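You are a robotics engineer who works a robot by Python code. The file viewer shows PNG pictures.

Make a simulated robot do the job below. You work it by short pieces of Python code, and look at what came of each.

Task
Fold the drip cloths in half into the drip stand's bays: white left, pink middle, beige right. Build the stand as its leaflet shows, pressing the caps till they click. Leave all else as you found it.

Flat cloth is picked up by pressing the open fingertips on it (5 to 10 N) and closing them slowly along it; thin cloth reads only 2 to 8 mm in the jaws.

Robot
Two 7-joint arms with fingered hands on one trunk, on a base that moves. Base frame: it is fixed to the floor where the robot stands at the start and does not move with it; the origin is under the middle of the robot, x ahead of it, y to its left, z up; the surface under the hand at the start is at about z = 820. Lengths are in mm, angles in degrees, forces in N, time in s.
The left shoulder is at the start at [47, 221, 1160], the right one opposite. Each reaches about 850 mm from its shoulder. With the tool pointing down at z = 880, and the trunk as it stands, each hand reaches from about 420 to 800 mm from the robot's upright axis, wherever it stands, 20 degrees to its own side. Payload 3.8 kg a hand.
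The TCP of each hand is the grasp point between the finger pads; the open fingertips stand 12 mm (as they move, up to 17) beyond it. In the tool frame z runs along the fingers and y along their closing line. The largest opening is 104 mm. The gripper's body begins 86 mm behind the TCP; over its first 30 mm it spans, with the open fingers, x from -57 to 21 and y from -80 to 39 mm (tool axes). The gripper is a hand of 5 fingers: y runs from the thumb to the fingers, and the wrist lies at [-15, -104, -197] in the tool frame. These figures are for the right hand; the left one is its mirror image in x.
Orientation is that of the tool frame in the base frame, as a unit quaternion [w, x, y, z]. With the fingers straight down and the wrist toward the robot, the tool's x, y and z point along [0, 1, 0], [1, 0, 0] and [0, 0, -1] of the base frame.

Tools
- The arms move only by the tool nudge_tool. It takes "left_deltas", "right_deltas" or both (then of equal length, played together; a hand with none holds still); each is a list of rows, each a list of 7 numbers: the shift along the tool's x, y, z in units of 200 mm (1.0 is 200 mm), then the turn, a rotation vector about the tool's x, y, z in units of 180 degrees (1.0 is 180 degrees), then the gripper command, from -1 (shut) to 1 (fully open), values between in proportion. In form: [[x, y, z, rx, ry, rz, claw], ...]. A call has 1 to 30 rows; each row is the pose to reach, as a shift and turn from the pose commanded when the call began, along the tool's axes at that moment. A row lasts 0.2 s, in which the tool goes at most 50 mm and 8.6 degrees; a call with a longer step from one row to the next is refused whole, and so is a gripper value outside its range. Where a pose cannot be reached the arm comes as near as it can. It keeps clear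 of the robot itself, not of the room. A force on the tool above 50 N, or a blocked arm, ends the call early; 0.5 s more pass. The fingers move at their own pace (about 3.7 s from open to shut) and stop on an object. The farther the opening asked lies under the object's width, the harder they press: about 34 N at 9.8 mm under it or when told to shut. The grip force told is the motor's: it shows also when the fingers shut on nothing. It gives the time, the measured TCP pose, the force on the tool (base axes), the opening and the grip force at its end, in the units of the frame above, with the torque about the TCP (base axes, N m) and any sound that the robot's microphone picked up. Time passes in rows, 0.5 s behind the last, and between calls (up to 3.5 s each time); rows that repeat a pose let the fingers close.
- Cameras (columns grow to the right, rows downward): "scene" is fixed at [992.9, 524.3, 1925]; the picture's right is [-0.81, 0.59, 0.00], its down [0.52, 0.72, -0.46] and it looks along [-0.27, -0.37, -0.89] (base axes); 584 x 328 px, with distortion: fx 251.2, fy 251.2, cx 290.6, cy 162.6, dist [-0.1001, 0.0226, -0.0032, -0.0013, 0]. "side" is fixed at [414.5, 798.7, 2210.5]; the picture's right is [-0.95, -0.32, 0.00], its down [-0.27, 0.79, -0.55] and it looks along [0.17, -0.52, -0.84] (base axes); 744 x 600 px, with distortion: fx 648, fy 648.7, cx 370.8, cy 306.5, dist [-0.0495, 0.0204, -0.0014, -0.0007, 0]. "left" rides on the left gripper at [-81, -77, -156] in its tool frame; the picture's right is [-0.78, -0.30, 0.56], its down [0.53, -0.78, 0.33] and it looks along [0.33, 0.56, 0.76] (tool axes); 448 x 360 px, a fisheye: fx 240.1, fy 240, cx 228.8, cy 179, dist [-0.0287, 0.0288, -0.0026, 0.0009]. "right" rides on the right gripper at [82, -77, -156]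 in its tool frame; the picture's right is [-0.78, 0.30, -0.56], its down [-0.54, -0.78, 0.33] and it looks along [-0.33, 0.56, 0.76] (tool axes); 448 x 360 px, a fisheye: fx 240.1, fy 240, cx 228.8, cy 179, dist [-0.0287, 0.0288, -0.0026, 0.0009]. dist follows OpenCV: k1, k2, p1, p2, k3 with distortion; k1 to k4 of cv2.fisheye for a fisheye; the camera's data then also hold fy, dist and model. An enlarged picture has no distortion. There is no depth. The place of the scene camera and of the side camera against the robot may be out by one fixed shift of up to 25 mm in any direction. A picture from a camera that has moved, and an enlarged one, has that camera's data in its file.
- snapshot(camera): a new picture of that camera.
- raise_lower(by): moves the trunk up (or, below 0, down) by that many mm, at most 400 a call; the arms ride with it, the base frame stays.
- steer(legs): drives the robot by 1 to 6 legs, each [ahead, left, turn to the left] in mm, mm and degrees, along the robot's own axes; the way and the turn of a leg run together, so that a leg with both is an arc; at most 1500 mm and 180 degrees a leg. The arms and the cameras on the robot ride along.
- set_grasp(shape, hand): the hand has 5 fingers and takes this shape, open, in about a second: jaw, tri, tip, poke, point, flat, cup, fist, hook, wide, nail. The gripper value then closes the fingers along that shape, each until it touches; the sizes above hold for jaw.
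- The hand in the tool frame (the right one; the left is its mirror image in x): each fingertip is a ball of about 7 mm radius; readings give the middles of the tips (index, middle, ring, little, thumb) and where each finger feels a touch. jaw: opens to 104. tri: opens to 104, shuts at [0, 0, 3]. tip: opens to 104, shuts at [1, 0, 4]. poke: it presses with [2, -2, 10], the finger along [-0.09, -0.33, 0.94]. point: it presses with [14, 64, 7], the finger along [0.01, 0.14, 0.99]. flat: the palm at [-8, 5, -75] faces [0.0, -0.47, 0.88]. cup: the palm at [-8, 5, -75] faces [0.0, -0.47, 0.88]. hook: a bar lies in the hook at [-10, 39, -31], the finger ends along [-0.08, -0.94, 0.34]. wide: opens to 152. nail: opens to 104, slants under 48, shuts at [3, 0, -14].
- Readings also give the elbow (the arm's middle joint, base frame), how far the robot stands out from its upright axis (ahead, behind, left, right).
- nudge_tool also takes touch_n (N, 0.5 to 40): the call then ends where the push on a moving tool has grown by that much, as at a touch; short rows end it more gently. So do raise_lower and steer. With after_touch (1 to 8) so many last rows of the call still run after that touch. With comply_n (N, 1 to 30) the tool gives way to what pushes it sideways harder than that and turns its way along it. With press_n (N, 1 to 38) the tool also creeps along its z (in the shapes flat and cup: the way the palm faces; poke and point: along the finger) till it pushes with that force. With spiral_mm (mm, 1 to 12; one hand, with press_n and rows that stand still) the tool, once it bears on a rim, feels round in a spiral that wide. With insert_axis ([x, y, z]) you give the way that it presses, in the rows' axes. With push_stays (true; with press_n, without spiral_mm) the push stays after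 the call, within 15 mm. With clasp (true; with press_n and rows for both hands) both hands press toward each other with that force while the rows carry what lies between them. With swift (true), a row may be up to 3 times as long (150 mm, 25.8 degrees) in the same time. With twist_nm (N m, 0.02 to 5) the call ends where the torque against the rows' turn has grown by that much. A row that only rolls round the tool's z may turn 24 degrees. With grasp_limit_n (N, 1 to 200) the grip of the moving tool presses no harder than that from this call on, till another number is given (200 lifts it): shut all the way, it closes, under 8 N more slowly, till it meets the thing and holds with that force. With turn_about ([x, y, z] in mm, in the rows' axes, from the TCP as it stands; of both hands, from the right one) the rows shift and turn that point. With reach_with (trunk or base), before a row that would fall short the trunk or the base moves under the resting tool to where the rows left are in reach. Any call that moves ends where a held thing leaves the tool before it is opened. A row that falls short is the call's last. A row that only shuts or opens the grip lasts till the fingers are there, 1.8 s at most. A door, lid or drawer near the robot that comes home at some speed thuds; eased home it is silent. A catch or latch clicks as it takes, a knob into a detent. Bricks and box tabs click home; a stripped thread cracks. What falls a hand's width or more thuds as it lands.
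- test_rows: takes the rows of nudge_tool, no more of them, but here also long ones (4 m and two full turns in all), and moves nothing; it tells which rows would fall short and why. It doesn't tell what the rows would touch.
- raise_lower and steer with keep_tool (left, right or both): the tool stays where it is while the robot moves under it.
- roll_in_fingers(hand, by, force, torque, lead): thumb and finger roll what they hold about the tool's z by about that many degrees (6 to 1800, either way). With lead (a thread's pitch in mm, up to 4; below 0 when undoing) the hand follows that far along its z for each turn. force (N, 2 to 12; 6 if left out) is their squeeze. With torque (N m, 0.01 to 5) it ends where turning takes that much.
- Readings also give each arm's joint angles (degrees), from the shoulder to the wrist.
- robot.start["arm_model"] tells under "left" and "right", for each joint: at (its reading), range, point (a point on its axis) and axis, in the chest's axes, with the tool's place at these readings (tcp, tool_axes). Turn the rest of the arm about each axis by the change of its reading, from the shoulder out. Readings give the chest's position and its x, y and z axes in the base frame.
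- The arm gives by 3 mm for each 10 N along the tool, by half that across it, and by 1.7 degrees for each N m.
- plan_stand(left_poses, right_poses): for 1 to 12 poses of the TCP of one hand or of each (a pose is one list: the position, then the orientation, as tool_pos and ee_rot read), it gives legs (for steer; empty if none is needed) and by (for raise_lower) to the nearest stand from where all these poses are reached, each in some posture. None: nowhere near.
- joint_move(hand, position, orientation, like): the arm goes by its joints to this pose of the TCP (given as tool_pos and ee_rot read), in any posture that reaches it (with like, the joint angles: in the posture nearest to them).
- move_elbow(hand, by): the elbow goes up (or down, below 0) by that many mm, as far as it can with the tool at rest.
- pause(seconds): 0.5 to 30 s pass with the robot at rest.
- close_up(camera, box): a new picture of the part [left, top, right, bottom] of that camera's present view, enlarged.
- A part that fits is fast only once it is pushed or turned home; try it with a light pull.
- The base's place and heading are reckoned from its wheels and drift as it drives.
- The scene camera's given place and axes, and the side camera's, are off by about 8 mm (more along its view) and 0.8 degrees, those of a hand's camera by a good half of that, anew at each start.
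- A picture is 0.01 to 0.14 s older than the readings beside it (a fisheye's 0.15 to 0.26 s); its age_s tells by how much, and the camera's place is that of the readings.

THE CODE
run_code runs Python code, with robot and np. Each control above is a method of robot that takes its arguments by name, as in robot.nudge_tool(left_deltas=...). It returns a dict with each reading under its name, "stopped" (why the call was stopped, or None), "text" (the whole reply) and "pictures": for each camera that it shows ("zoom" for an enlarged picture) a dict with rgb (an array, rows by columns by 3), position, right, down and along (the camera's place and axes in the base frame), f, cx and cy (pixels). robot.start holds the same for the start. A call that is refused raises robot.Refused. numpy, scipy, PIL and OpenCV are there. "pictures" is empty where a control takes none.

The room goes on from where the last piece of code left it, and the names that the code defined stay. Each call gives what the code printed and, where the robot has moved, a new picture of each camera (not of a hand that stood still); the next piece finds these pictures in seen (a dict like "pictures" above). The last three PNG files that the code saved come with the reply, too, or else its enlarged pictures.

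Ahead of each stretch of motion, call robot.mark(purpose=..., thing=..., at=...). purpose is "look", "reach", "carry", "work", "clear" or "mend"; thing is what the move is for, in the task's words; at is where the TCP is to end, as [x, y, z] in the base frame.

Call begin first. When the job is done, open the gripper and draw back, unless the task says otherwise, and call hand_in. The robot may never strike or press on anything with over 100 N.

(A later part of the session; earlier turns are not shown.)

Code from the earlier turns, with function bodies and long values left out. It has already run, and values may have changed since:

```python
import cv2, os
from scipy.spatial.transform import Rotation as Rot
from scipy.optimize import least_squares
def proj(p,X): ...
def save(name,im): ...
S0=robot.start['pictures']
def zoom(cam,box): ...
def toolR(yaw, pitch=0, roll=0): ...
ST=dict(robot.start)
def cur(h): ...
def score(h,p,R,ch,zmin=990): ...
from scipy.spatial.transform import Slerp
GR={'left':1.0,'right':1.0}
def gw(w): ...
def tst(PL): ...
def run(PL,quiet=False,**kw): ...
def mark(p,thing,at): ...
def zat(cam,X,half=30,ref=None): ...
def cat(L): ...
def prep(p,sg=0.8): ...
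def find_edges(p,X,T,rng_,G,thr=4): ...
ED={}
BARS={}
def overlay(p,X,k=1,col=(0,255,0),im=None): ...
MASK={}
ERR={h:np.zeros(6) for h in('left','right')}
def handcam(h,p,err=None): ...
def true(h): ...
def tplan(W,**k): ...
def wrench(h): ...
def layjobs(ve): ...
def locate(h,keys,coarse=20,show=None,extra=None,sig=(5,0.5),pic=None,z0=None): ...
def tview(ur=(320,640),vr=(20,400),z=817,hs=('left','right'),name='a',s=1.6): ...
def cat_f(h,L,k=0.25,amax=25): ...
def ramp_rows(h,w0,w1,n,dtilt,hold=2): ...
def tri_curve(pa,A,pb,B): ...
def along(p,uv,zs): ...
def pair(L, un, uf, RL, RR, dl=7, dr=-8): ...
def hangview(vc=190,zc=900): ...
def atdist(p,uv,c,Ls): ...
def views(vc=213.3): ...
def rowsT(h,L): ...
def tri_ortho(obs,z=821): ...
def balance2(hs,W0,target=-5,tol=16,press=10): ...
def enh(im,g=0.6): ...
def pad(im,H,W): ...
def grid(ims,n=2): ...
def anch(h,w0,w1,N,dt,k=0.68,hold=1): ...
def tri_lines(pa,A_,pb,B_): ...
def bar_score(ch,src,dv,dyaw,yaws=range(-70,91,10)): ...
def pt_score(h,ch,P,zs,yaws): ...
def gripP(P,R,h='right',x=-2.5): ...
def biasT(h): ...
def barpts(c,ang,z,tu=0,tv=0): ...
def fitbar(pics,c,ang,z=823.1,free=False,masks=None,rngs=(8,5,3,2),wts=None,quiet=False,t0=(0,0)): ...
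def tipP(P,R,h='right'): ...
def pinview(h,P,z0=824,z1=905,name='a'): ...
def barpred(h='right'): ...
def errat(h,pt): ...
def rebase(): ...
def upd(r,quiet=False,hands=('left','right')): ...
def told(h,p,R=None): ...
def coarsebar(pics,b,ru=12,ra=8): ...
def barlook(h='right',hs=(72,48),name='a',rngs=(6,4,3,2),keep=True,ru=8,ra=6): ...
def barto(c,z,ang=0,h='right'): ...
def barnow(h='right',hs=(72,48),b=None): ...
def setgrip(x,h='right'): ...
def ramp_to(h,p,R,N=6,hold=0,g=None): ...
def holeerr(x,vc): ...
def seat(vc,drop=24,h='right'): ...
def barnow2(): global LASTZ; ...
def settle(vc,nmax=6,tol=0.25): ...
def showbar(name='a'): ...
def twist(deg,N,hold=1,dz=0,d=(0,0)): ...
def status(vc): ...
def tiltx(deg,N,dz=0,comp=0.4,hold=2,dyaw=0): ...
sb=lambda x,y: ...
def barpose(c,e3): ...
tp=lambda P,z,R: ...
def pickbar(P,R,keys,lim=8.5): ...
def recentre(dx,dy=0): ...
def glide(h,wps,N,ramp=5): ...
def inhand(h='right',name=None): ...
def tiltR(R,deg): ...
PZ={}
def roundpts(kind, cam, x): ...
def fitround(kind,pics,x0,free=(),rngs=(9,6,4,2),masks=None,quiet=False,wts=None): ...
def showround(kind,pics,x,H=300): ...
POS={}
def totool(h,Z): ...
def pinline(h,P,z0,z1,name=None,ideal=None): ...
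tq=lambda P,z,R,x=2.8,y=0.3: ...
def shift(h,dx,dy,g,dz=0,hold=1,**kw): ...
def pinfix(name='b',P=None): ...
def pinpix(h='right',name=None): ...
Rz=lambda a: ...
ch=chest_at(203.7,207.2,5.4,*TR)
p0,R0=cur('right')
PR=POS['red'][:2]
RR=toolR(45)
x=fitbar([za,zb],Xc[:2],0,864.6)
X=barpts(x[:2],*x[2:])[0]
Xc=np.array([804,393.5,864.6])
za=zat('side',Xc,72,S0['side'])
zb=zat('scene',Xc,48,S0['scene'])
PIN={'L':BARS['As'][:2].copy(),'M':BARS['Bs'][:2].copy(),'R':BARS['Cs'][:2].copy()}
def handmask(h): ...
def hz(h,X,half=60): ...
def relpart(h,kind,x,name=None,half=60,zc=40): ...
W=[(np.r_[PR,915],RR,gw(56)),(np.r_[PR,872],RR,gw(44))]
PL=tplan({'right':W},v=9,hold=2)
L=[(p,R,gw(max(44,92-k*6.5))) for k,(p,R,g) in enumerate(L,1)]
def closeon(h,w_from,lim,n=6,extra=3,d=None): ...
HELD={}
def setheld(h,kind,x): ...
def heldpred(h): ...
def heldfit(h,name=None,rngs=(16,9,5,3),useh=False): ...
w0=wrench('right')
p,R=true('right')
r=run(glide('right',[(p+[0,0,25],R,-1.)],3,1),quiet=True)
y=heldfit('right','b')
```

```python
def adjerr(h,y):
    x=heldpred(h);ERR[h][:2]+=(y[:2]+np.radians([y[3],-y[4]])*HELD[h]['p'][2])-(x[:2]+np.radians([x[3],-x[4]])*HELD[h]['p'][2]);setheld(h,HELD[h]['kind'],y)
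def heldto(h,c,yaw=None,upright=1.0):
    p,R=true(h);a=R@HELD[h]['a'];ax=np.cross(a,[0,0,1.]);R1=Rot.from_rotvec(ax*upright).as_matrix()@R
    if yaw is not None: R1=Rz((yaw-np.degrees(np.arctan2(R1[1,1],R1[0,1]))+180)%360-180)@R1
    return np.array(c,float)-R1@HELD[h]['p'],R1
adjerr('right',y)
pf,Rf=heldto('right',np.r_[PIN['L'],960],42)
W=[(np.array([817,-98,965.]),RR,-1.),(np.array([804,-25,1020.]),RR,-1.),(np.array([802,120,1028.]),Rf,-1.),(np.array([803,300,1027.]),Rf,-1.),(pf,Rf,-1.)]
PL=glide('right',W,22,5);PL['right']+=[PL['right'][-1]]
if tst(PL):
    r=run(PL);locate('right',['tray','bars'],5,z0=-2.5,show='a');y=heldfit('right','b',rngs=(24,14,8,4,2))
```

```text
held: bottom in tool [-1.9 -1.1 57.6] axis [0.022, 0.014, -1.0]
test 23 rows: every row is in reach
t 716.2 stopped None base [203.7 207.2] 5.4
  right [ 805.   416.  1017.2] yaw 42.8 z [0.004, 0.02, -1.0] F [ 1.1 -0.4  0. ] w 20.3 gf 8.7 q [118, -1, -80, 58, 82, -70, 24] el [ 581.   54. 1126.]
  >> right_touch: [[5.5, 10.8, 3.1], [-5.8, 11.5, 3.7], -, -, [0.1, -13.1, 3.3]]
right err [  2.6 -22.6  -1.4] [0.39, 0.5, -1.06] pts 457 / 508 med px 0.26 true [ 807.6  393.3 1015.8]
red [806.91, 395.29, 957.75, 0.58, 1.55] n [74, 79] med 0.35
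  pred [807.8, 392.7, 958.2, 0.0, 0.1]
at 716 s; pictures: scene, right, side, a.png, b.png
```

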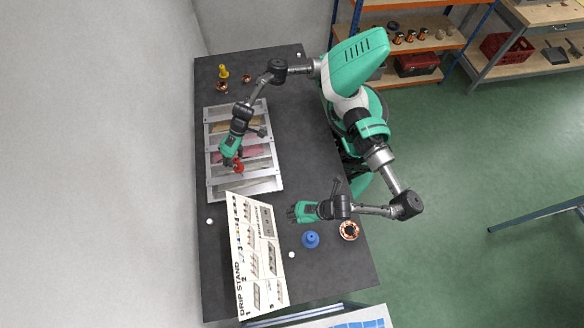

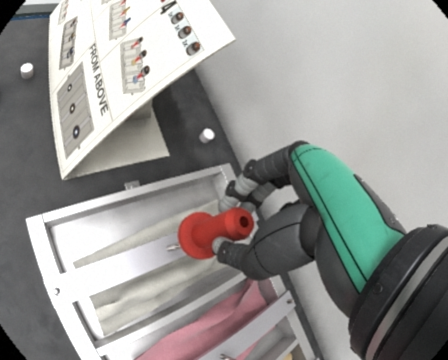

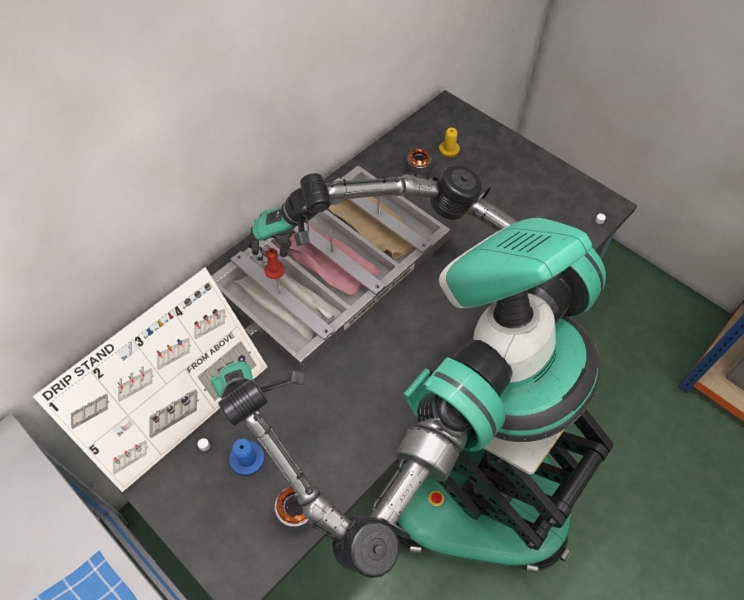

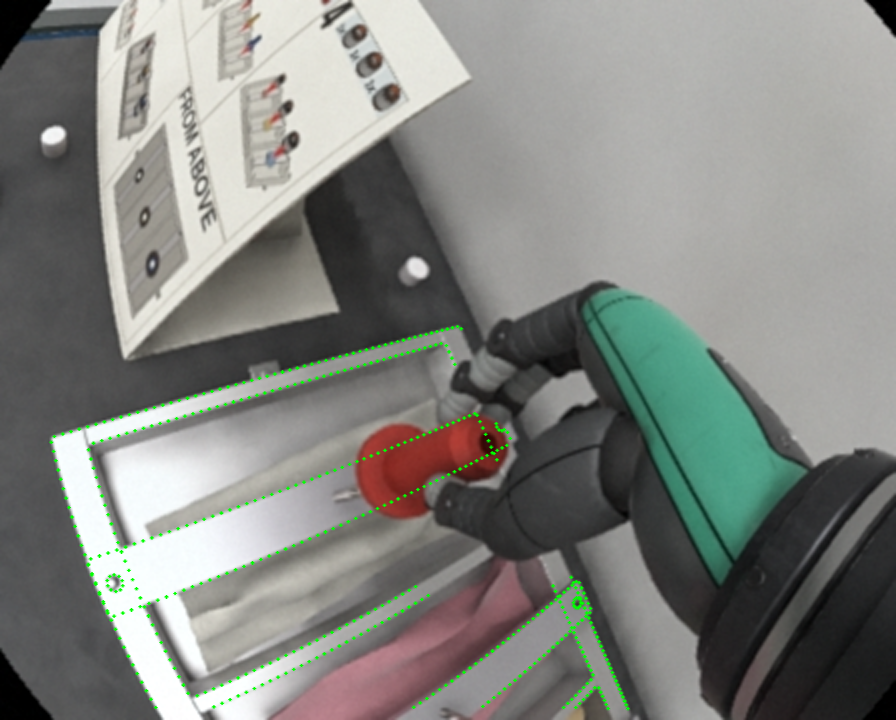

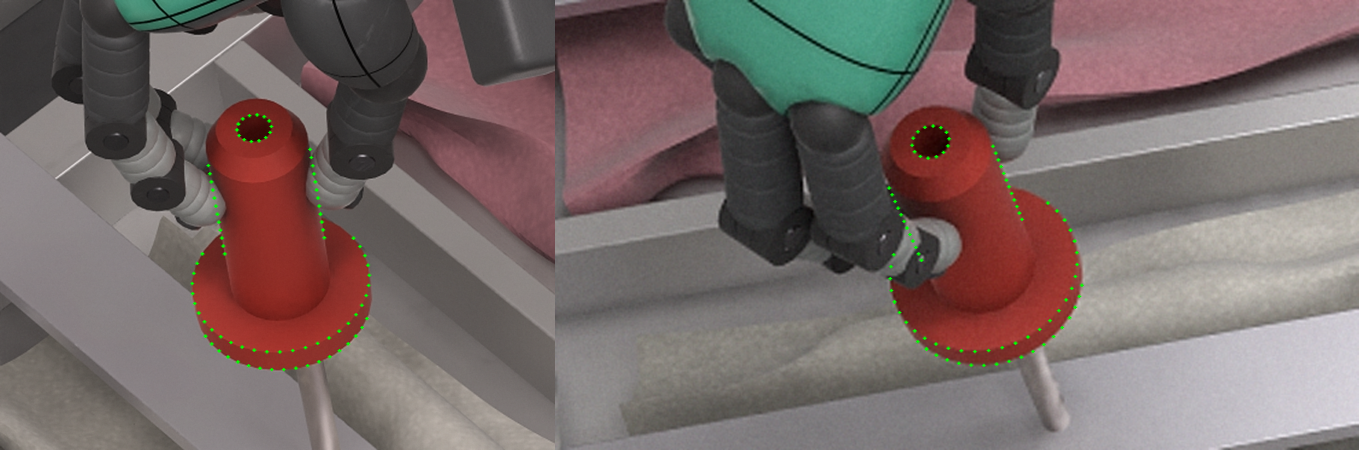

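```python
def fitpin(pics,P,z0=868,z1=900,r=4.):
    x=np.array(P[:2],float);zs=np.linspace(z0,z1,14)
    def pts(p,x):
        v=np.r_[x-p['position'][:2],0];v/=np.linalg.norm(v);n=np.array([-v[1],v[0],0]);return np.vstack([np.c_[np.tile(x,(14,1)),zs]+n*s*r for s in(-1,1)]),np.tile([0,0,1.],(28,1))
    for rg in(8,5,3):
        O=[(p,*find_edges(p,*pts(p,x),rg,prep(p,1.0),2.5)[:3]) for p in pics]
        ff=lambda y:np.concatenate([((proj(p,pts(p,y)[0][ok])-f[ok])*nn[ok]).sum(1) for p,f,nn,ok in O])
        x=least_squares(lambda y:np.r_[ff(y),(y-P[:2])*0.1],x,loss='soft_l1').x
    print('pin',x.round(2),[int(o[3].sum()) for o in O],np.median(np.abs(ff(x))).round(2));return x,[pts(p,x)[0] for p in pics]
def held3(h,P,name='a',tiltfix=True):
    k=HELD[h]['kind'];x=heldpred(h);Z=hz(h,x[:3]+[0,0,35]);yh=fitround(k,[Z],x,free=('t',),rngs=(16,9,5,3,2))
    X=x[:3]+[0,0,0];F=[z for z in (zat('side',X,38,S0['side']),zat('scene',X,30,S0['scene'])) if z is not None]
    yf=fitround(k,F,np.r_[yh[:3],yh[3:]],free=('z',),rngs=(24,14,8,4,2));y2=fitround(k,F,yf,free=('z','t'),rngs=(4,2))
    pn,pp=fitpin(F,P);ims=showround(k,F,yf,450);ims=[overlay(p,q,450/p['rgb'].shape[0],(255,0,0),im) for p,q,im in zip(F,pp,ims)]
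    save(name,np.hstack([i[:450] for i in showround(k,[Z],yh,450)+ims]));return yh,yf,y2,pn
yh,yf,y2,pn=held3('right',PIN['L'])
```

```text
red [807.23, 394.13, 958.16, 0.82, 1.09] n [69] med 0.15
red [806.71, 395.11, 958.13, 0.82, 1.09] n [72, 77] med 0.42
red [806.92, 395.19, 957.96, 0.48, 1.47] n [72, 78] med 0.25
pin [805.2 392.4] [27, 27] 0.15
at 716 s; pictures: a.png
```

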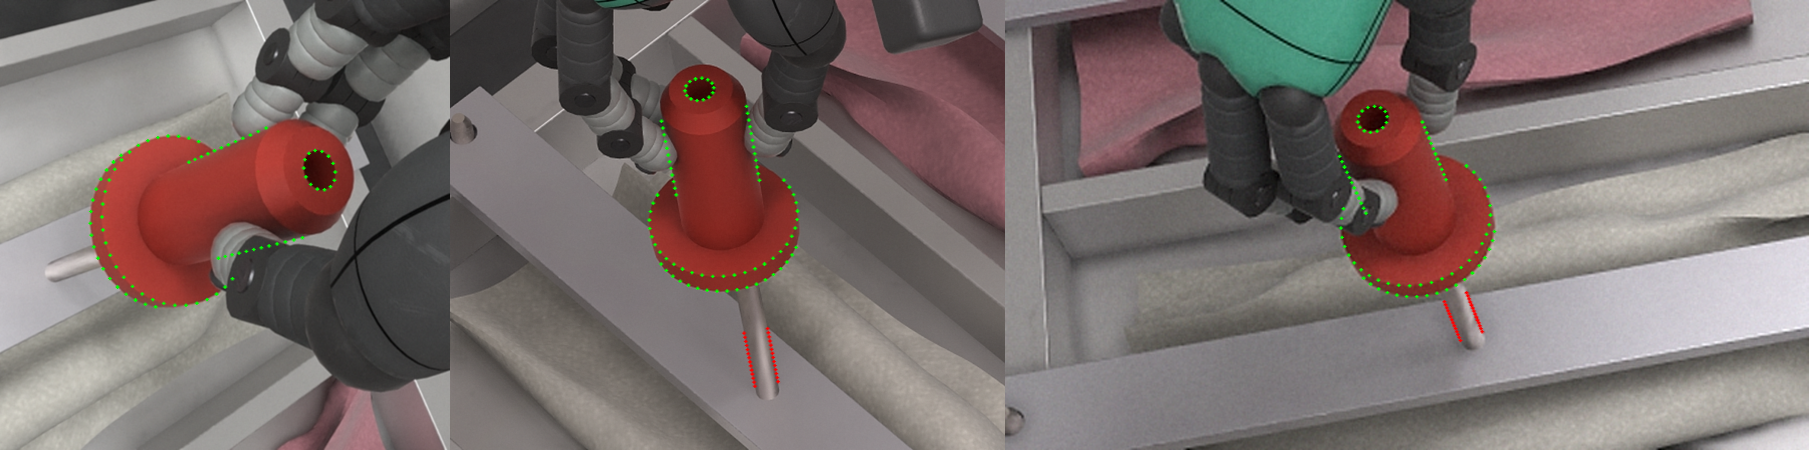

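```python
def lower(h,pn,z0,zs,g=-1.,touch=4,**kw):
    p1,R1=heldto(h,np.r_[pn,z0]);pt,Rt=told(h,p1,R1);p0,R0=cur(h);sl=Slerp([0,1],Rot.from_matrix([R0,Rt]))
    L=[((p0+pt)/2,sl(.5).as_matrix(),g),(pt,Rt,g),(pt,Rt,g)]+[(pt+[0,0,z-z0],Rt,g) for z in zs];w0=wrench(h)
    r=run({h:L},quiet=True,touch_n=touch,**kw);print(r['stopped'],'dF',(wrench(h)-w0)[:3].round(1),'bottom',heldpred(h).round(1),'w',ST[h+'_grip_width']);return r
y=np.r_[(yf[:3]+y2[:3])/2,(yh[3:]+y2[3:])/2];adjerr('right',y)
r=lower('right',np.array([805.1,392.6]),956,[953,950,947,943,938,933,928,923]);y=heldfit('right','b')
```

```text
held: bottom in tool [-0.6 -0.8 57.7] axis [-0.002, 0.008, -1.0]
None dF [-1.7  0.2 -0.4] bottom [805.3 392.8 922.2   0.1   0.1] w 20.3
red [805.3, 392.83, 922.51, -0.5, -0.58] n [75, 79] med 0.25
  pred [805.3, 392.8, 922.2, 0.1, 0.1]
at 719 s; pictures: scene, right, side, b.png
```

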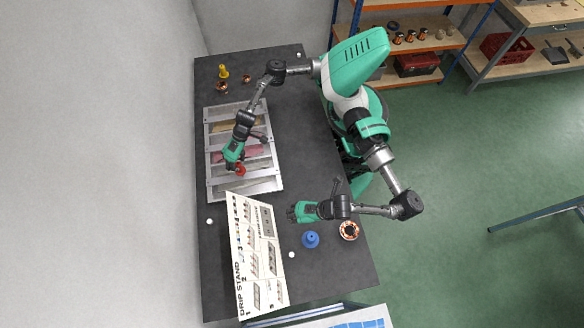

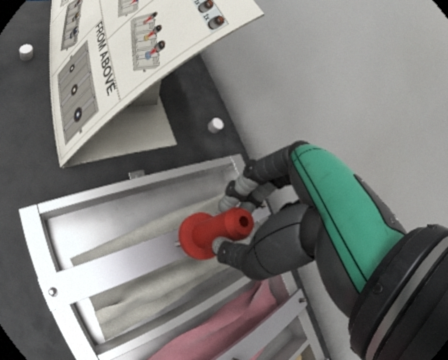

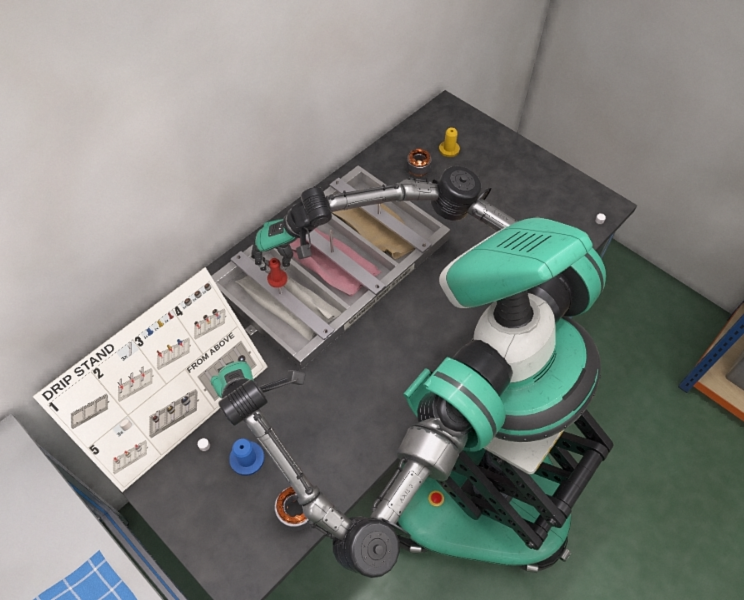

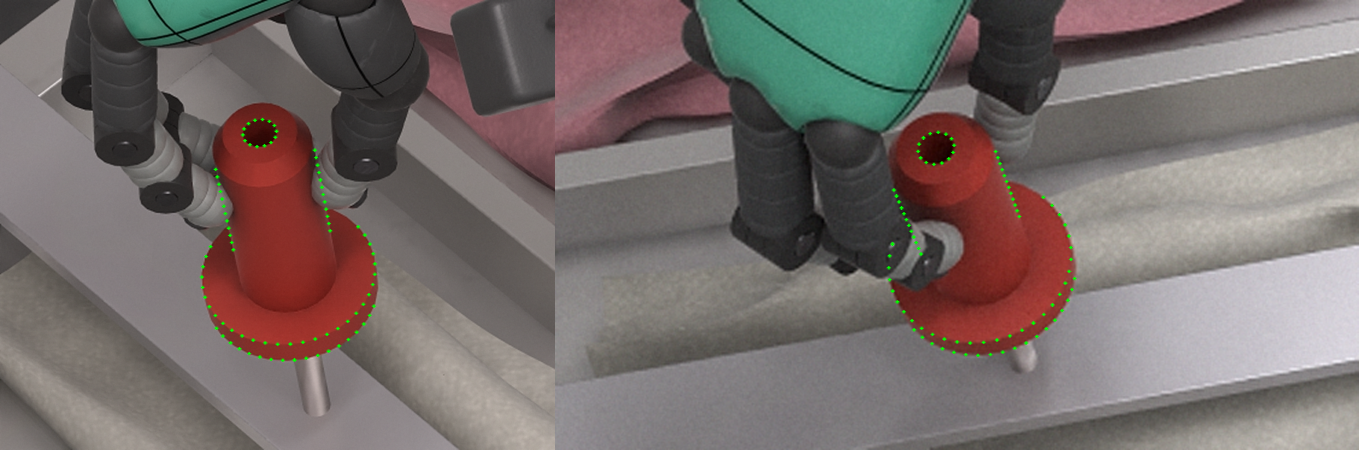

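```python
locate('right',['tray','bars'],3,z0=-2);CAPVIEW=[handcam('right',zoom('right',[40,0,280,200])),handcam('right',zoom('right',[185,95,245,155]))]
def down(h,dz,step=5,touch=5,g=-1.):
    p0,R0=cur(h);w0=wrench(h);n=int(np.ceil(dz/step));L=[(p0+[0,0,-dz*k/n],R0,g) for k in range(1,n+1)]
    r=run({h:L},quiet=True,touch_n=touch);print(r['stopped'],'dF',(wrench(h)-w0)[:3].round(1),'dz %.1f'%(cur(h)[0][2]-p0[2]),'w',ST[h+'_grip_width']);return r
down('right',60);y=heldfit('right','b');save('a',cv2.resize(CAPVIEW[0]['rgb'],None,fx=2,fy=2))
```

```text
right err [  2.5 -21.2   0.4] [0.36, 0.49, -1.02] pts 412 / 464 med px 0.26 true [805.4 393.6 981.8]
None dF [ 0.9 -0.1  3.1] dz -58.4 w 20.5
red [805.25, 393.29, 864.06, 0.42, 0.33] n [74, 82] med 0.43
  pred [805.8, 392.9, 865.6, -0.1, 0.2]
at 722 s; pictures: scene, right, side, b.png, a.png
```

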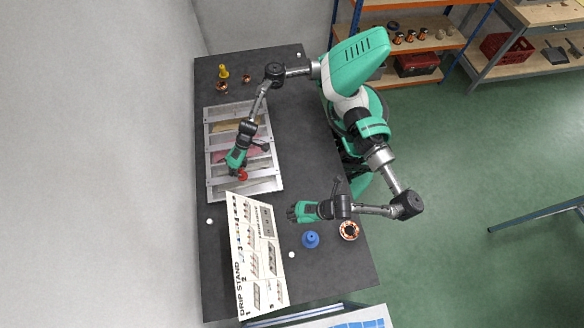

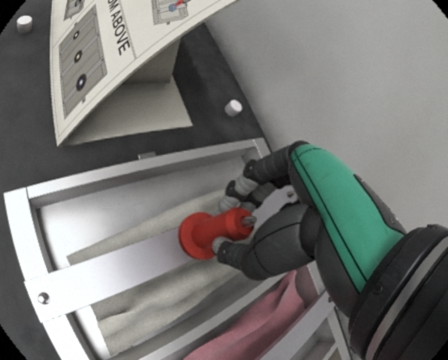

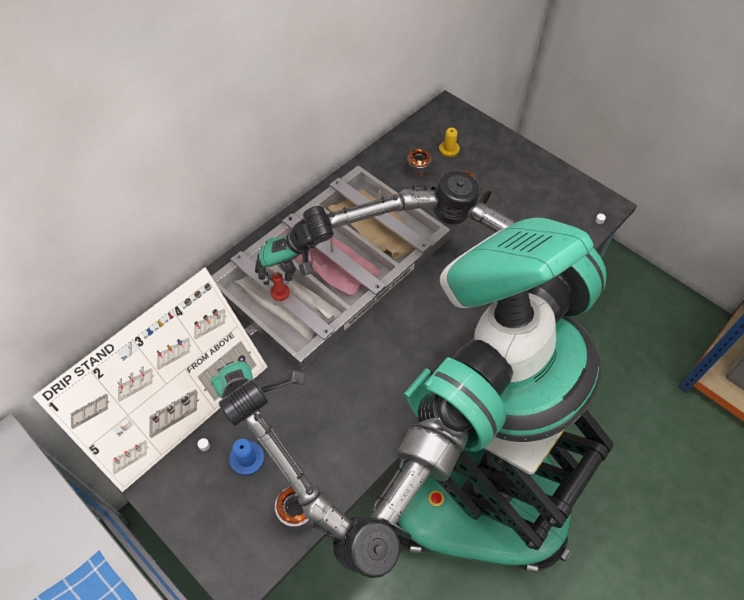

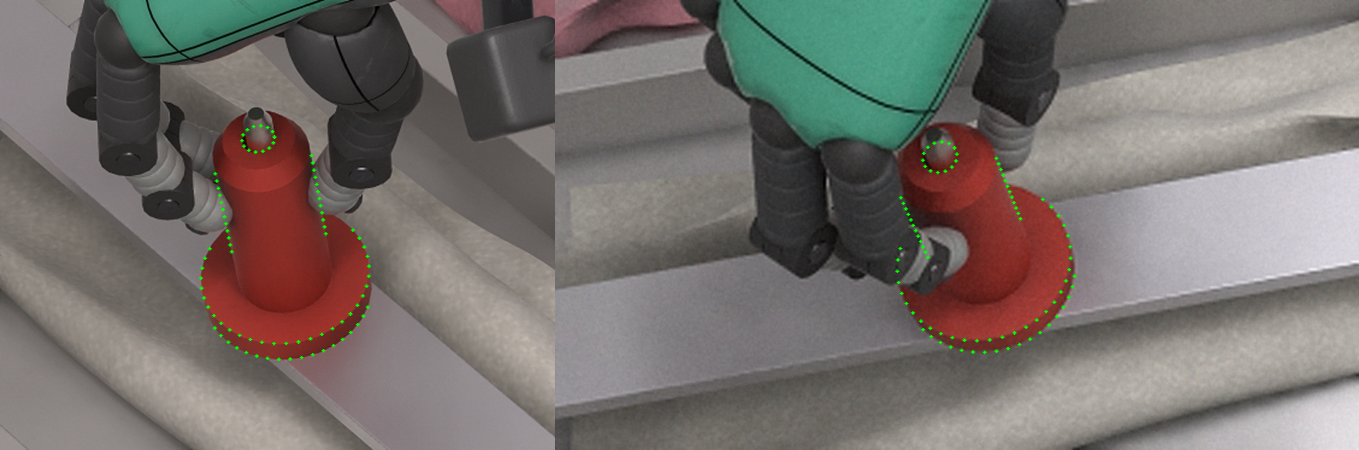

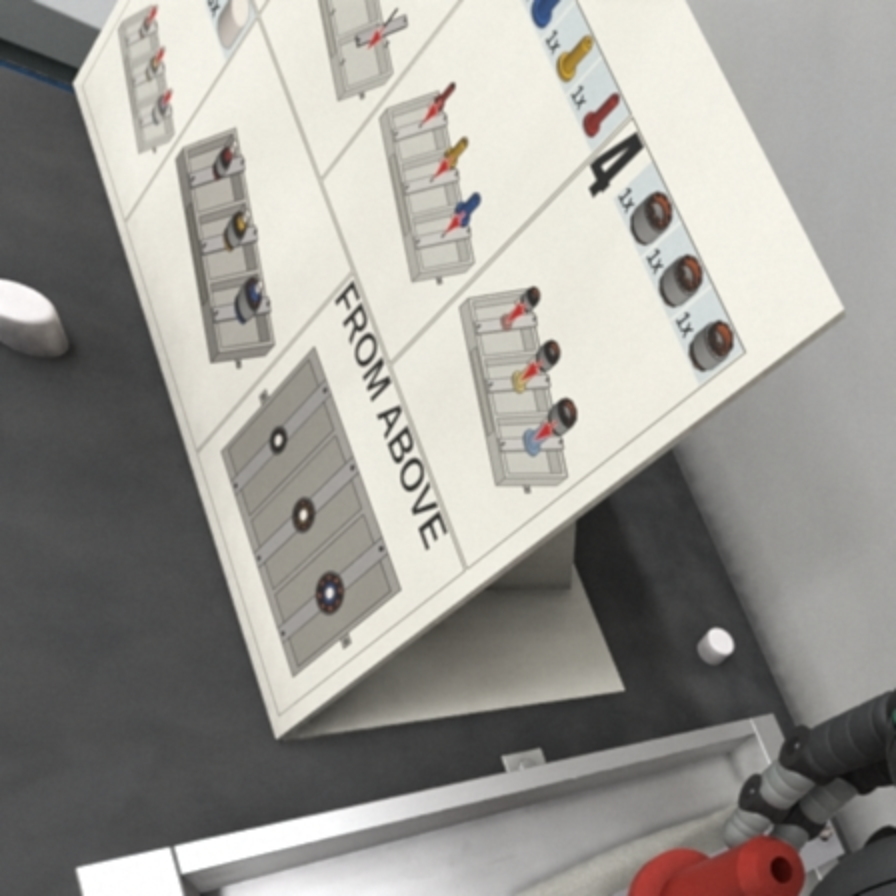

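```python
locate('right',['tray','bars'],3,z0=-1.5);CAPVIEW+=[handcam('right',zoom('right',[50,0,270,180])),handcam('right',zoom('right',[205,78,265,138]))]
p,R=true('right');p0,R0=cur('right');PY=POS['yellow'][:2];RY=toolR(-10)
mark('clear','red spool',p+[0,0,60])
r=run({'right':[(p0,R0,gw(32)),(p0,R0,gw(42)),(p0+[0,0,3],R0,gw(50))]},quiet=True);print(ST['right_grip_width'])
assert ST['right_grip_width']>34
W=[(p+[0,0,55],R,gw(52)),(np.array([805,300,995.]),toolR(38),gw(54)),(np.array([815,0,995.]),toolR(15),gw(54)),(np.array([842,-250,965.]),toolR(-6),gw(54)),(np.r_[PY,920],RY,gw(54))]
PL=tplan({'right':W},hold=1)
if tst(PL):
    mark('reach','yellow spool',np.r_[PY,872]);r=run(PL);locate('right',['tray','bars','table'],6,z0=-2,show='b');y,d=relpart('right','yellow',POS['yellow'],'a')
```

```text
right err [  2.6 -21.4  -1.7] [0.47, 0.4, -1.02] pts 366 / 407 med px 0.24 true [805.7 393.3 921.3]
48.3
test 22 rows: every row is in reach
t 728.6 stopped None base [203.7 207.2] 5.4
  right [ 862.3 -309.2  924.3] yaw -8.8 z [0.001, -0.008, -1.0] F [ 3.7 -0.8  0.9] w 52.4 gf 0.1 q [110, 74, -86, 67, 82, -63, 8] el [ 434. -268. 1068.]
right err [-14.7 -20.2  -2.6] [0.05, -0.02, -1.51] pts 31 / 31 med px 0.08 true [ 847.6 -329.4  921.7]
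yellow seen at [ 851.4 -328.4] vs [ 851.2 -330.4] in tool [ 1.7  3.6 -0. ]
at 729 s; pictures: scene, right, side, b.png, a.png
```

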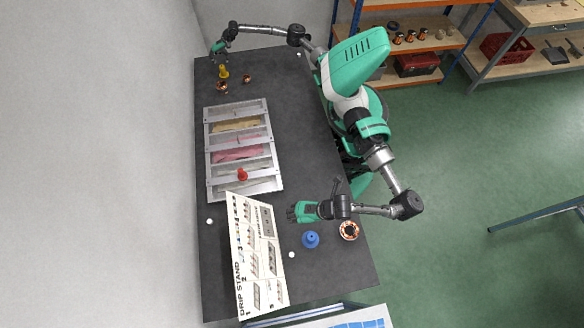

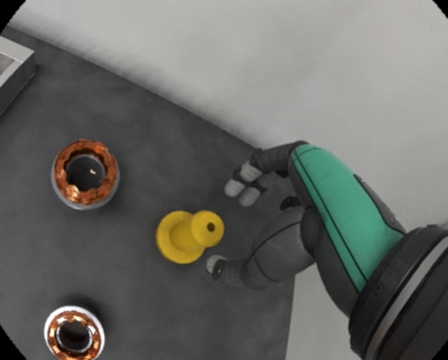

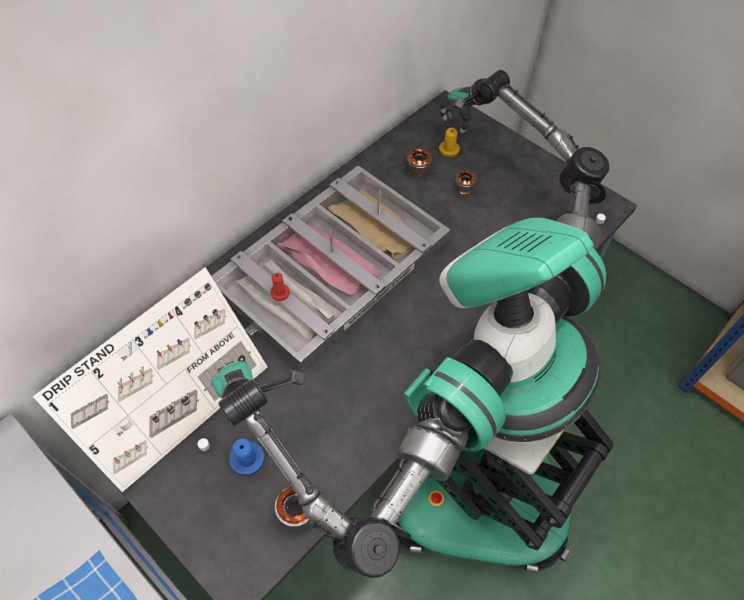

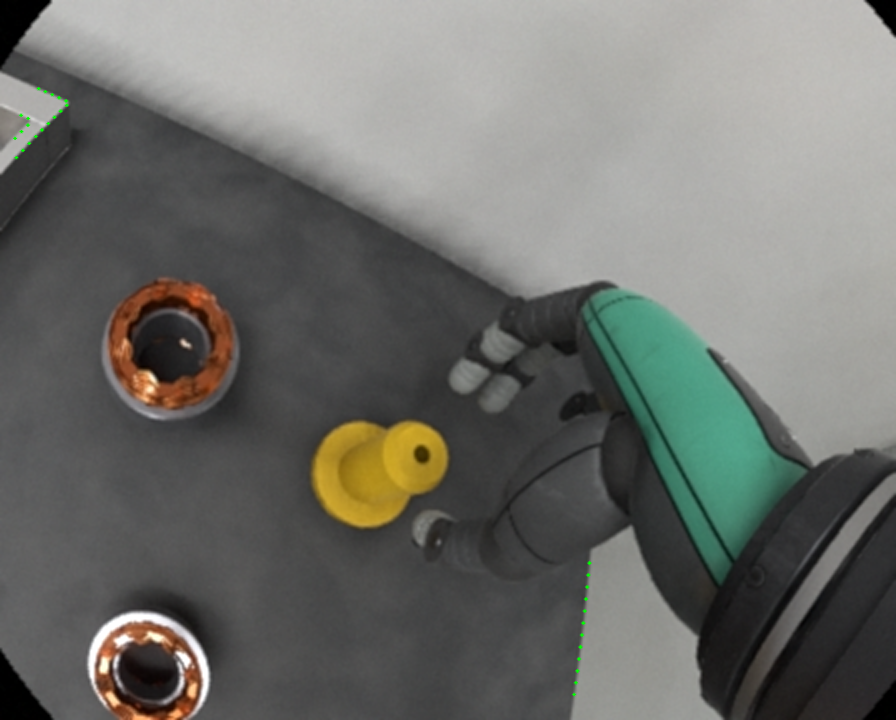

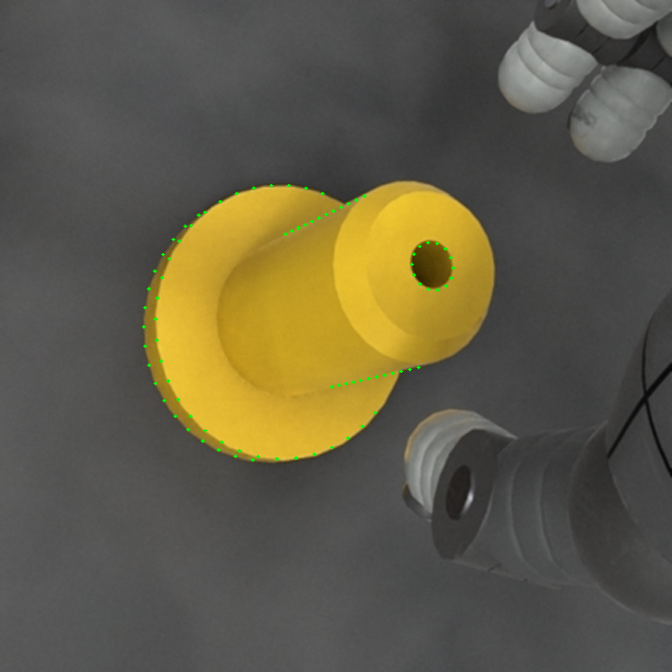

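```python
def fixerr(h,y,P): ERR[h][:2]+=np.asarray(P)[:2]-y[:2]
fixerr('right',y,PY)
r=run(tplan({'right':[(np.r_[PY,900],RY,gw(52)),(np.r_[PY,872],RY,gw(49))]},v=12,hold=1),quiet=True)
y,d=relpart('right','yellow',POS['yellow']);fixerr('right',y,PY)
assert np.hypot(*d[:2])<5
w0=wrench('right');closeon('right',44,12,n=5,extra=2,d=(d[0]+0.3,d[1]))
t=ST['right_touch'];assert 24<ST['right_grip_width']<38
x=np.r_[PY,815,0,0];Z=hz('right',x[:3]+[0,0,35]);y=fitround('yellow',[Z],x,free=('t',),rngs=(16,9,5,3,2));setheld('right','yellow',y)
mark('carry','yellow spool to the middle pin',np.r_[PIN['M'],922])
pf,Rf=heldto('right',np.r_[PIN['M'],960],22,upright=0.5)
W=[(np.r_[PY,905],RY,-1.),(np.array([845,-290,965.]),toolR(-6),-1.),(np.array([825,-120,1018.]),toolR(5),-1.),(np.array([808,30,1028.]),toolR(15),-1.),(np.array([804,150,1026.]),Rf,-1.),(pf,Rf,-1.)]
PL=glide('right',W,22,5);PL['right']+=[PL['right'][-1]]
if tst(PL):
    r=run(PL);locate('right',['tray','bars'],8,z0=-2.);yh,yf,y2,pn=held3('right',PIN['M'])
```

```text
yellow seen at [ 850.9 -328.4] vs [ 851.2 -330.4] in tool [ 1.6 -1.2 -0. ]
t 732.5 stopped None base [203.7 207.2] 5.4
  right [ 865.8 -305.9  873.4] yaw -8.8 z [-0.0, -0.007, -1.0] F [ 4.  -0.7  0.8] w 29.8 gf 12.4 q [104, 75, -87, 68, 83, -56, 9] el [ 433. -268. 1056.]
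  >> right_touch: [[6.1, 16.4, 3.4], [-8.4, 18.1, 3.2], -, -, [-1.3, -15.6, 1.9]]
[[7.6, 21.9, 3.8], [-9.0, 22.1, 3.3], [-25.3, -5.9, -63.4], [-36.6, -7.2, -69.2], [-0.5, -19.9, 2.6]]
yellow [851.55, -331.42, 815.0, 0.59, -0.76] n [75] med 0.23
held: bottom in tool [-0.7  0.5 55.8] axis [0.009, 0.009, -1.0]
test 23 rows: every row is in reach
t 737.6 stopped None base [203.7 207.2] 5.4
  right [ 800.6  236.3 1020.7] yaw 23.6 z [0.003, 0.007, -1.0] F [ 1.8 -0.3 -1.1] w 29.6 gf 11.6 q [121, 31, -84, 91, 79, -77, 45] el [ 568. -105. 1132.]
  >> right_touch: [[7.0, 16.5, 3.6], [-7.4, 17.2, 3.3], -, -, [0.4, -14.8, 2.7]]
right err [ -2.  -22.   -1.4] [0.63, 0.34, -0.97] pts 655 / 744 med px 0.19 true [ 798.6  214.4 1019.3]
yellow [798.42, 215.71, 963.42, 0.94, 0.87] n [78] med 0.31
yellow [798.13, 215.94, 962.56, 0.94, 0.88] n [82, 81] med 0.3
yellow [798.14, 216.09, 962.49, 0.95, 1.19] n [82, 82] med 0.26
pin [803.1 212.8] [28, 27] 0.21
at 738 s; pictures: scene, right, side, a.png
```

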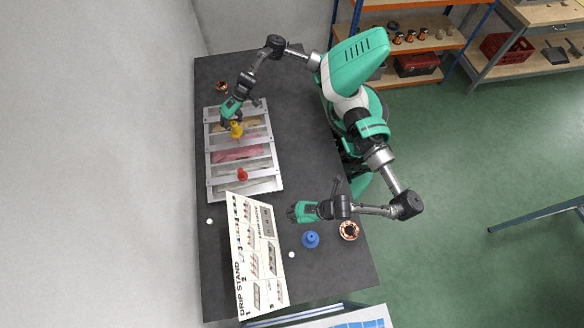

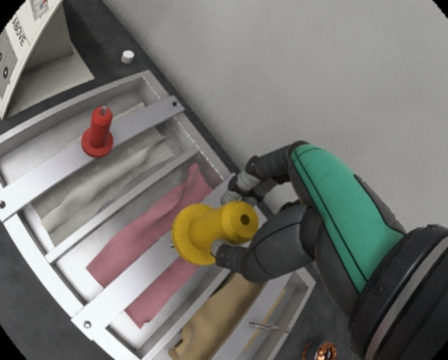

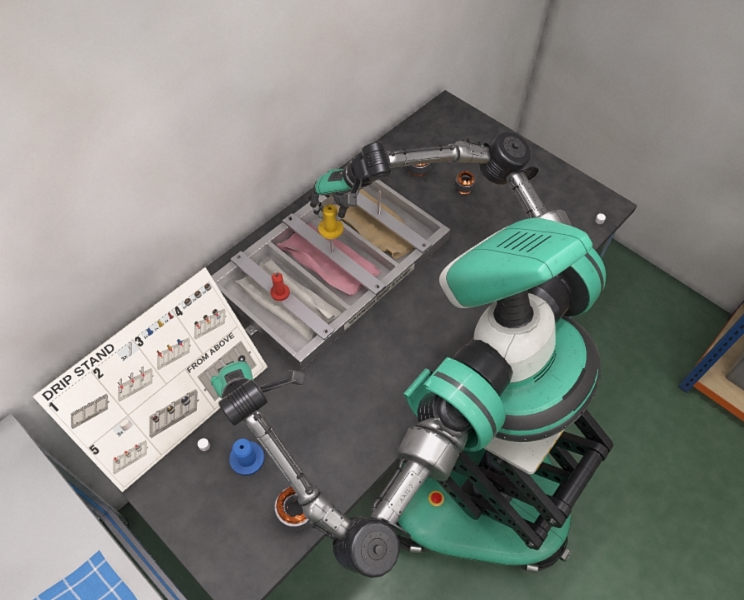

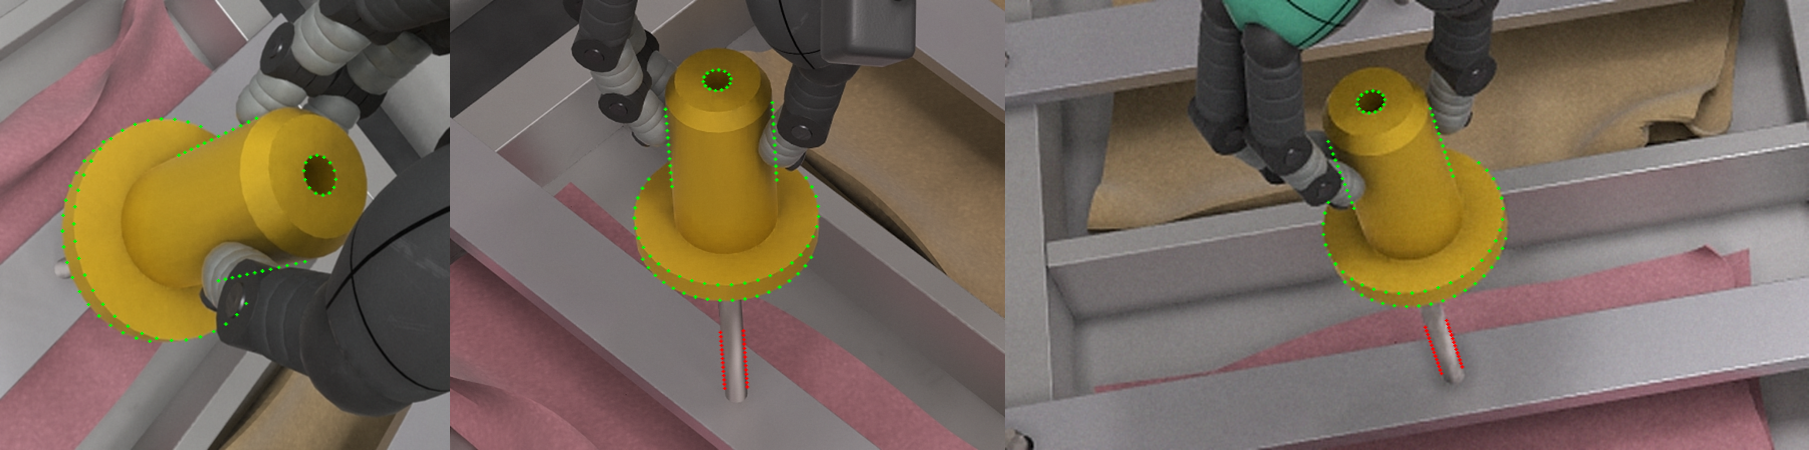

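```python
def threadspool(h,y,pn,name='b'):
    adjerr(h,y);p1,R1=heldto(h,np.r_[pn,955]);run({h:ramp_to(h,p1,R1,3,1)},quiet=True)
    y=heldfit(h,name);e=y[:2]-pn;print('off',e.round(1));adjerr(h,np.r_[y[:3],(y[3:]+heldpred(h)[3:])/2])
    p0,R0=cur(h);w0=wrench(h);z=y[2];L=[(p0+[-e[0],-e[1],0],R0,-1.)]*(2 if np.hypot(*e)>0.7 else 1)+[(p0+[-e[0],-e[1],zz-z],R0,-1.) for zz in (952,949,946,942,937,932,927,922)]
    r=run({h:L},quiet=True,touch_n=4);print(r['stopped'],'dF',(wrench(h)-w0)[:3].round(1),'bottom',heldpred(h).round(1));y=heldfit(h,name)
    if r['stopped'] or abs(y[2]-922)>4 or np.hypot(*(y[:2]-pn))>1.8: return False
    down(h,y[2]-864.3+1.5);y=heldfit(h,name);return abs(y[2]-864.3)<1.5
y=np.r_[(yf[:3]+y2[:3])/2,(yh[3:]+y2[3:])/2];print(threadspool('right',y,np.array([803.1,213.0])))
```

```text
held: bottom in tool [ 0.   0.2 56.7] axis [-0.005, 0.013, -1.0]
yellow [802.99, 213.1, 954.12, 0.14, 0.31] n [81, 82] med 0.28
  pred [802.9, 212.9, 955.0, 0.1, -0.2]
off [-0.1  0.1]
held: bottom in tool [ 0.3  0.3 57.6] axis [-0.009, 0.012, -1.0]
None dF [-1.4 -0.4  0.3] bottom [802.9 213.3 921.6   0.2   0.2]
yellow [803.25, 212.93, 921.78, 0.09, 0.32] n [82, 81] med 0.25
  pred [802.9, 213.3, 921.6, 0.2, 0.2]
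None dF [-0.2  0.1  1.9] dz -57.6 w 29.3
yellow [803.38, 213.28, 864.87, 0.65, 1.03] n [76, 80] med 0.47
  pred [803.6, 213.1, 864.0, 0.0, 0.3]
True
at 743 s; pictures: scene, right, side, b.png
```

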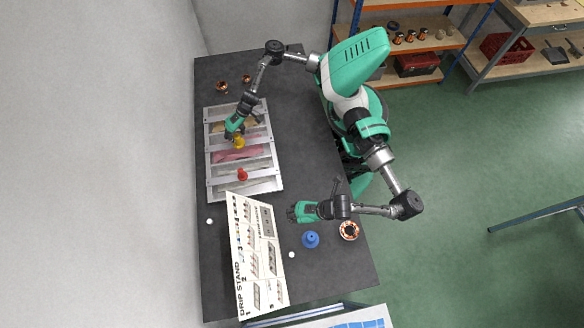

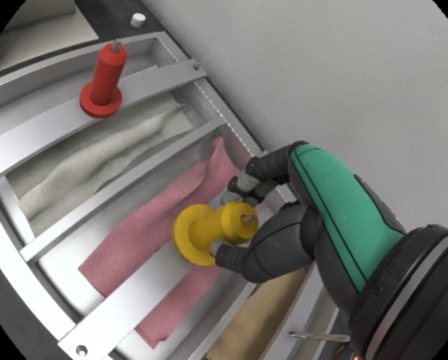

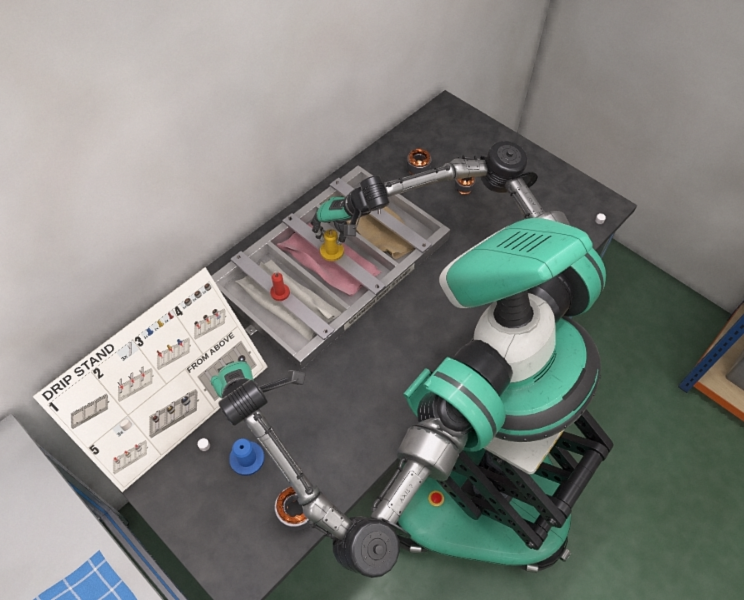

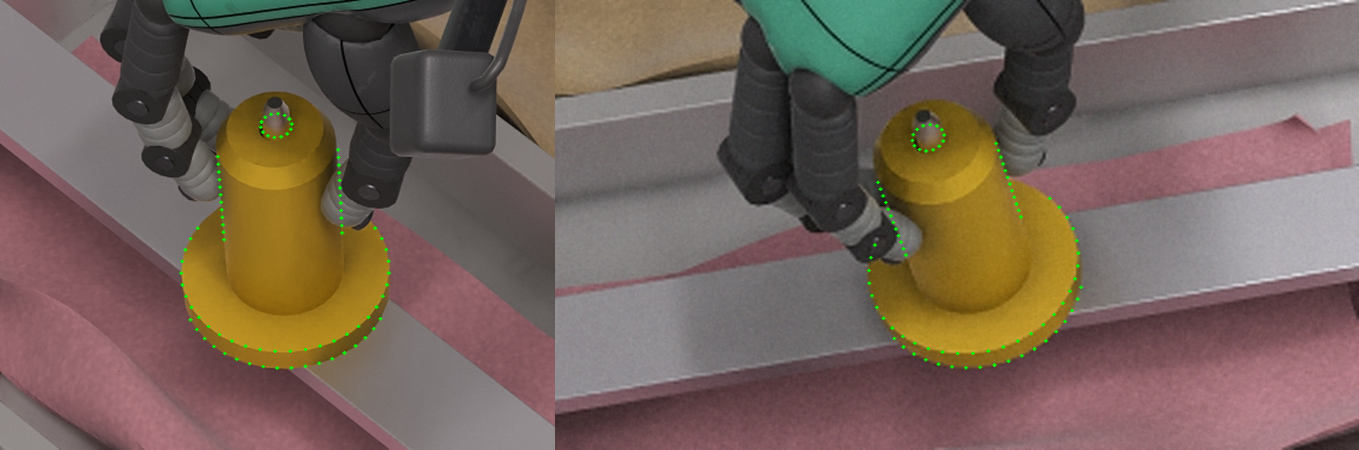

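```python
rows=[]
for k,c in dict(blue=(559.2,724.7),large=(392.3,728.6)).items():
    X=np.array([c[0],c[1],850.]);PZ[k]=(zat('side',X,40,S0['side']),zat('scene',X,26,S0['scene']))
    POS[k]=fitround(k,PZ[k],[*c,815],rngs=(20,12,6,3));fitround(k,PZ[k],POS[k],free=('z',));rows.append(np.hstack([i[:300] for i in showround(k,PZ[k],POS[k])]))
save('a',np.hstack(rows))
print(ERR['left'],true('left')[0])
for nm,h,P_,zs in (('blue','left',(559-3,724.7+13),(872,)),('large','left',(392.3-3,728.6+13),(850,)),('rpin','left',(804+6,33+20),(910,1025)),('small','right',(719+12,-239+22),(842,)),('medium','right',(865+12,-204+22),(846,))):
  for z in zs: print(nm,z,[(yaw,round(score(h,np.r_[P_,z],toolR(yaw),ch,900))) for yaw in (-70,-55,-40,-25,-10,5,20,35,50)])
```

```text
blue [558.64, 724.88, 815.0, 0.0, 0.0] n [66, 86] med 0.53
blue [558.83, 724.84, 814.36, 0.0, 0.0] n [67, 83] med 0.46
large [392.03, 728.12, 815.0, 0.0, -0.0] n [36, 51] med 1.31
large [392.01, 728.17, 815.15, 0.0, -0.0] n [36, 54] med 1.14
[  2.6 -12.8  -3.   -0.6  -0.2  -0.9] [ 581.5  661.8 1009.5]
blue 872 [(-70, 20), (-55, 25), (-40, 30), (-25, 29), (-10, 29), (5, 23), (20, 18), (35, 15), (50, 13)]
large 850 [(-70, 18), (-55, 17), (-40, 20), (-25, 23), (-10, 19), (5, 13), (20, 7), (35, 2), (50, -19)]
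rpin 910 [(-70, 12), (-55, 17), (-40, 17), (-25, 15), (-10, 11), (5, 6), (20, -17), (35, -19), (50, -22)]
rpin 1025 [(-70, 0), (-55, 9), (-40, 13), (-25, 11), (-10, 7), (5, 0), (20, -19), (35, -22), (50, -24)]
small 842 [(-70, 14), (-55, 16), (-40, 25), (-25, 26), (-10, 28), (5, 32), (20, 38), (35, 42), (50, 41)]
medium 846 [(-70, 26), (-55, 35), (-40, 38), (-25, 48), (-10, 57), (5, 54), (20, 45), (35, 33), (50, 20)]
at 743 s; pictures: a.png
```

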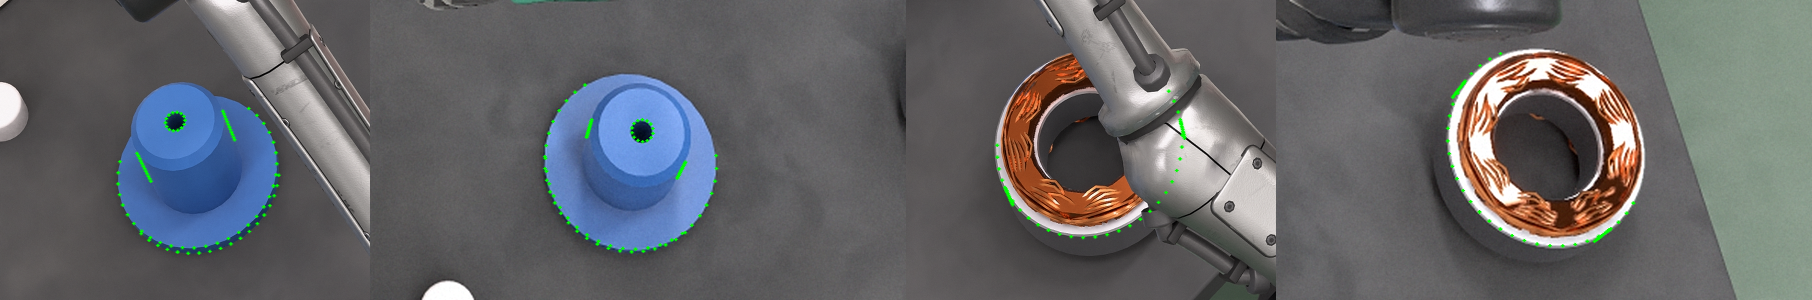

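```python
p,R=true('right');p0,R0=cur('right');PS=POS['small'][:2];RS=toolR(25);PB=POS['blue'][:2];RBl=toolR(-32)
mark('clear','yellow spool',p+[0,0,60])
r=run({'right':[(p0,R0,gw(40)),(p0,R0,gw(50)),(p0+[0,0,3],R0,gw(58))]},quiet=True);print(ST['right_grip_width'])
assert ST['right_grip_width']>44
mark('reach','blue spool',np.r_[PB,872])
upd(robot.set_grasp(shape='tri',hand='left'),True);GR['left']=1.
pl,Rl=true('left')
Wr=[(p+[0,0,58],R,gw(60)),(np.array([790,120,995.]),RS,gw(66)),(np.array([745,-120,975.]),RS,gw(74)),(np.r_[PS,915],RS,gw(78))]
Wl=[(pl+(np.r_[PB,925]-pl)*np.array([f,f,f*f]),toolR(-21-11*f),gw(100-38*f)) for f in(.2,.45,.8,1)]
PL=tplan({'right':Wr,'left':Wl},hold=1)
if tst(PL):
    r=run(PL);locate('left',['leaf','table','tray'],6,z0=-3,show='b');y,d=relpart('left','blue',POS['blue'],'a');print(ST['left_fingertips'])
```

```text
56.8
test 16 rows: every row is in reach
t 749.9 stopped None base [203.7 207.2] 5.4
  right [ 730.2 -218.4  917. ] yaw 26.0 z [0.008, -0.007, -1.0] F [-0.6 -0.1 -0.1] w 76.2 gf 0.1 q [105, 98, -80, 102, 103, -64, -19] el [ 317. -298. 1058.]
  left [554.8 737.5 928.2] yaw -30.8 z [-0.002, 0.011, -1.0] F [0.1 0.9 1.1] w 61.8 gf 0.0 q [122, 110, -90, 104, 112, -79, -41] el [ 170.  713. 1032.]
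left err [  3.9 -13.9  -2. ] [-0.36, -0.31, -0.74] pts 235 / 306 med px 0.18 true [558.7 723.6 926.2]
blue seen at [559.3 725. ] vs [558.6 724.9] in tool [ 1.4 -0.2  0. ]
[[-9.0, 38.0, 3.6], [8.3, 37.5, 4.3], [25.4, -6.9, -54.8], [35.9, -8.3, -60.4], [-0.2, -39.0, 3.2]]
at 750 s; pictures: scene, right, left, side, b.png, a.png
```

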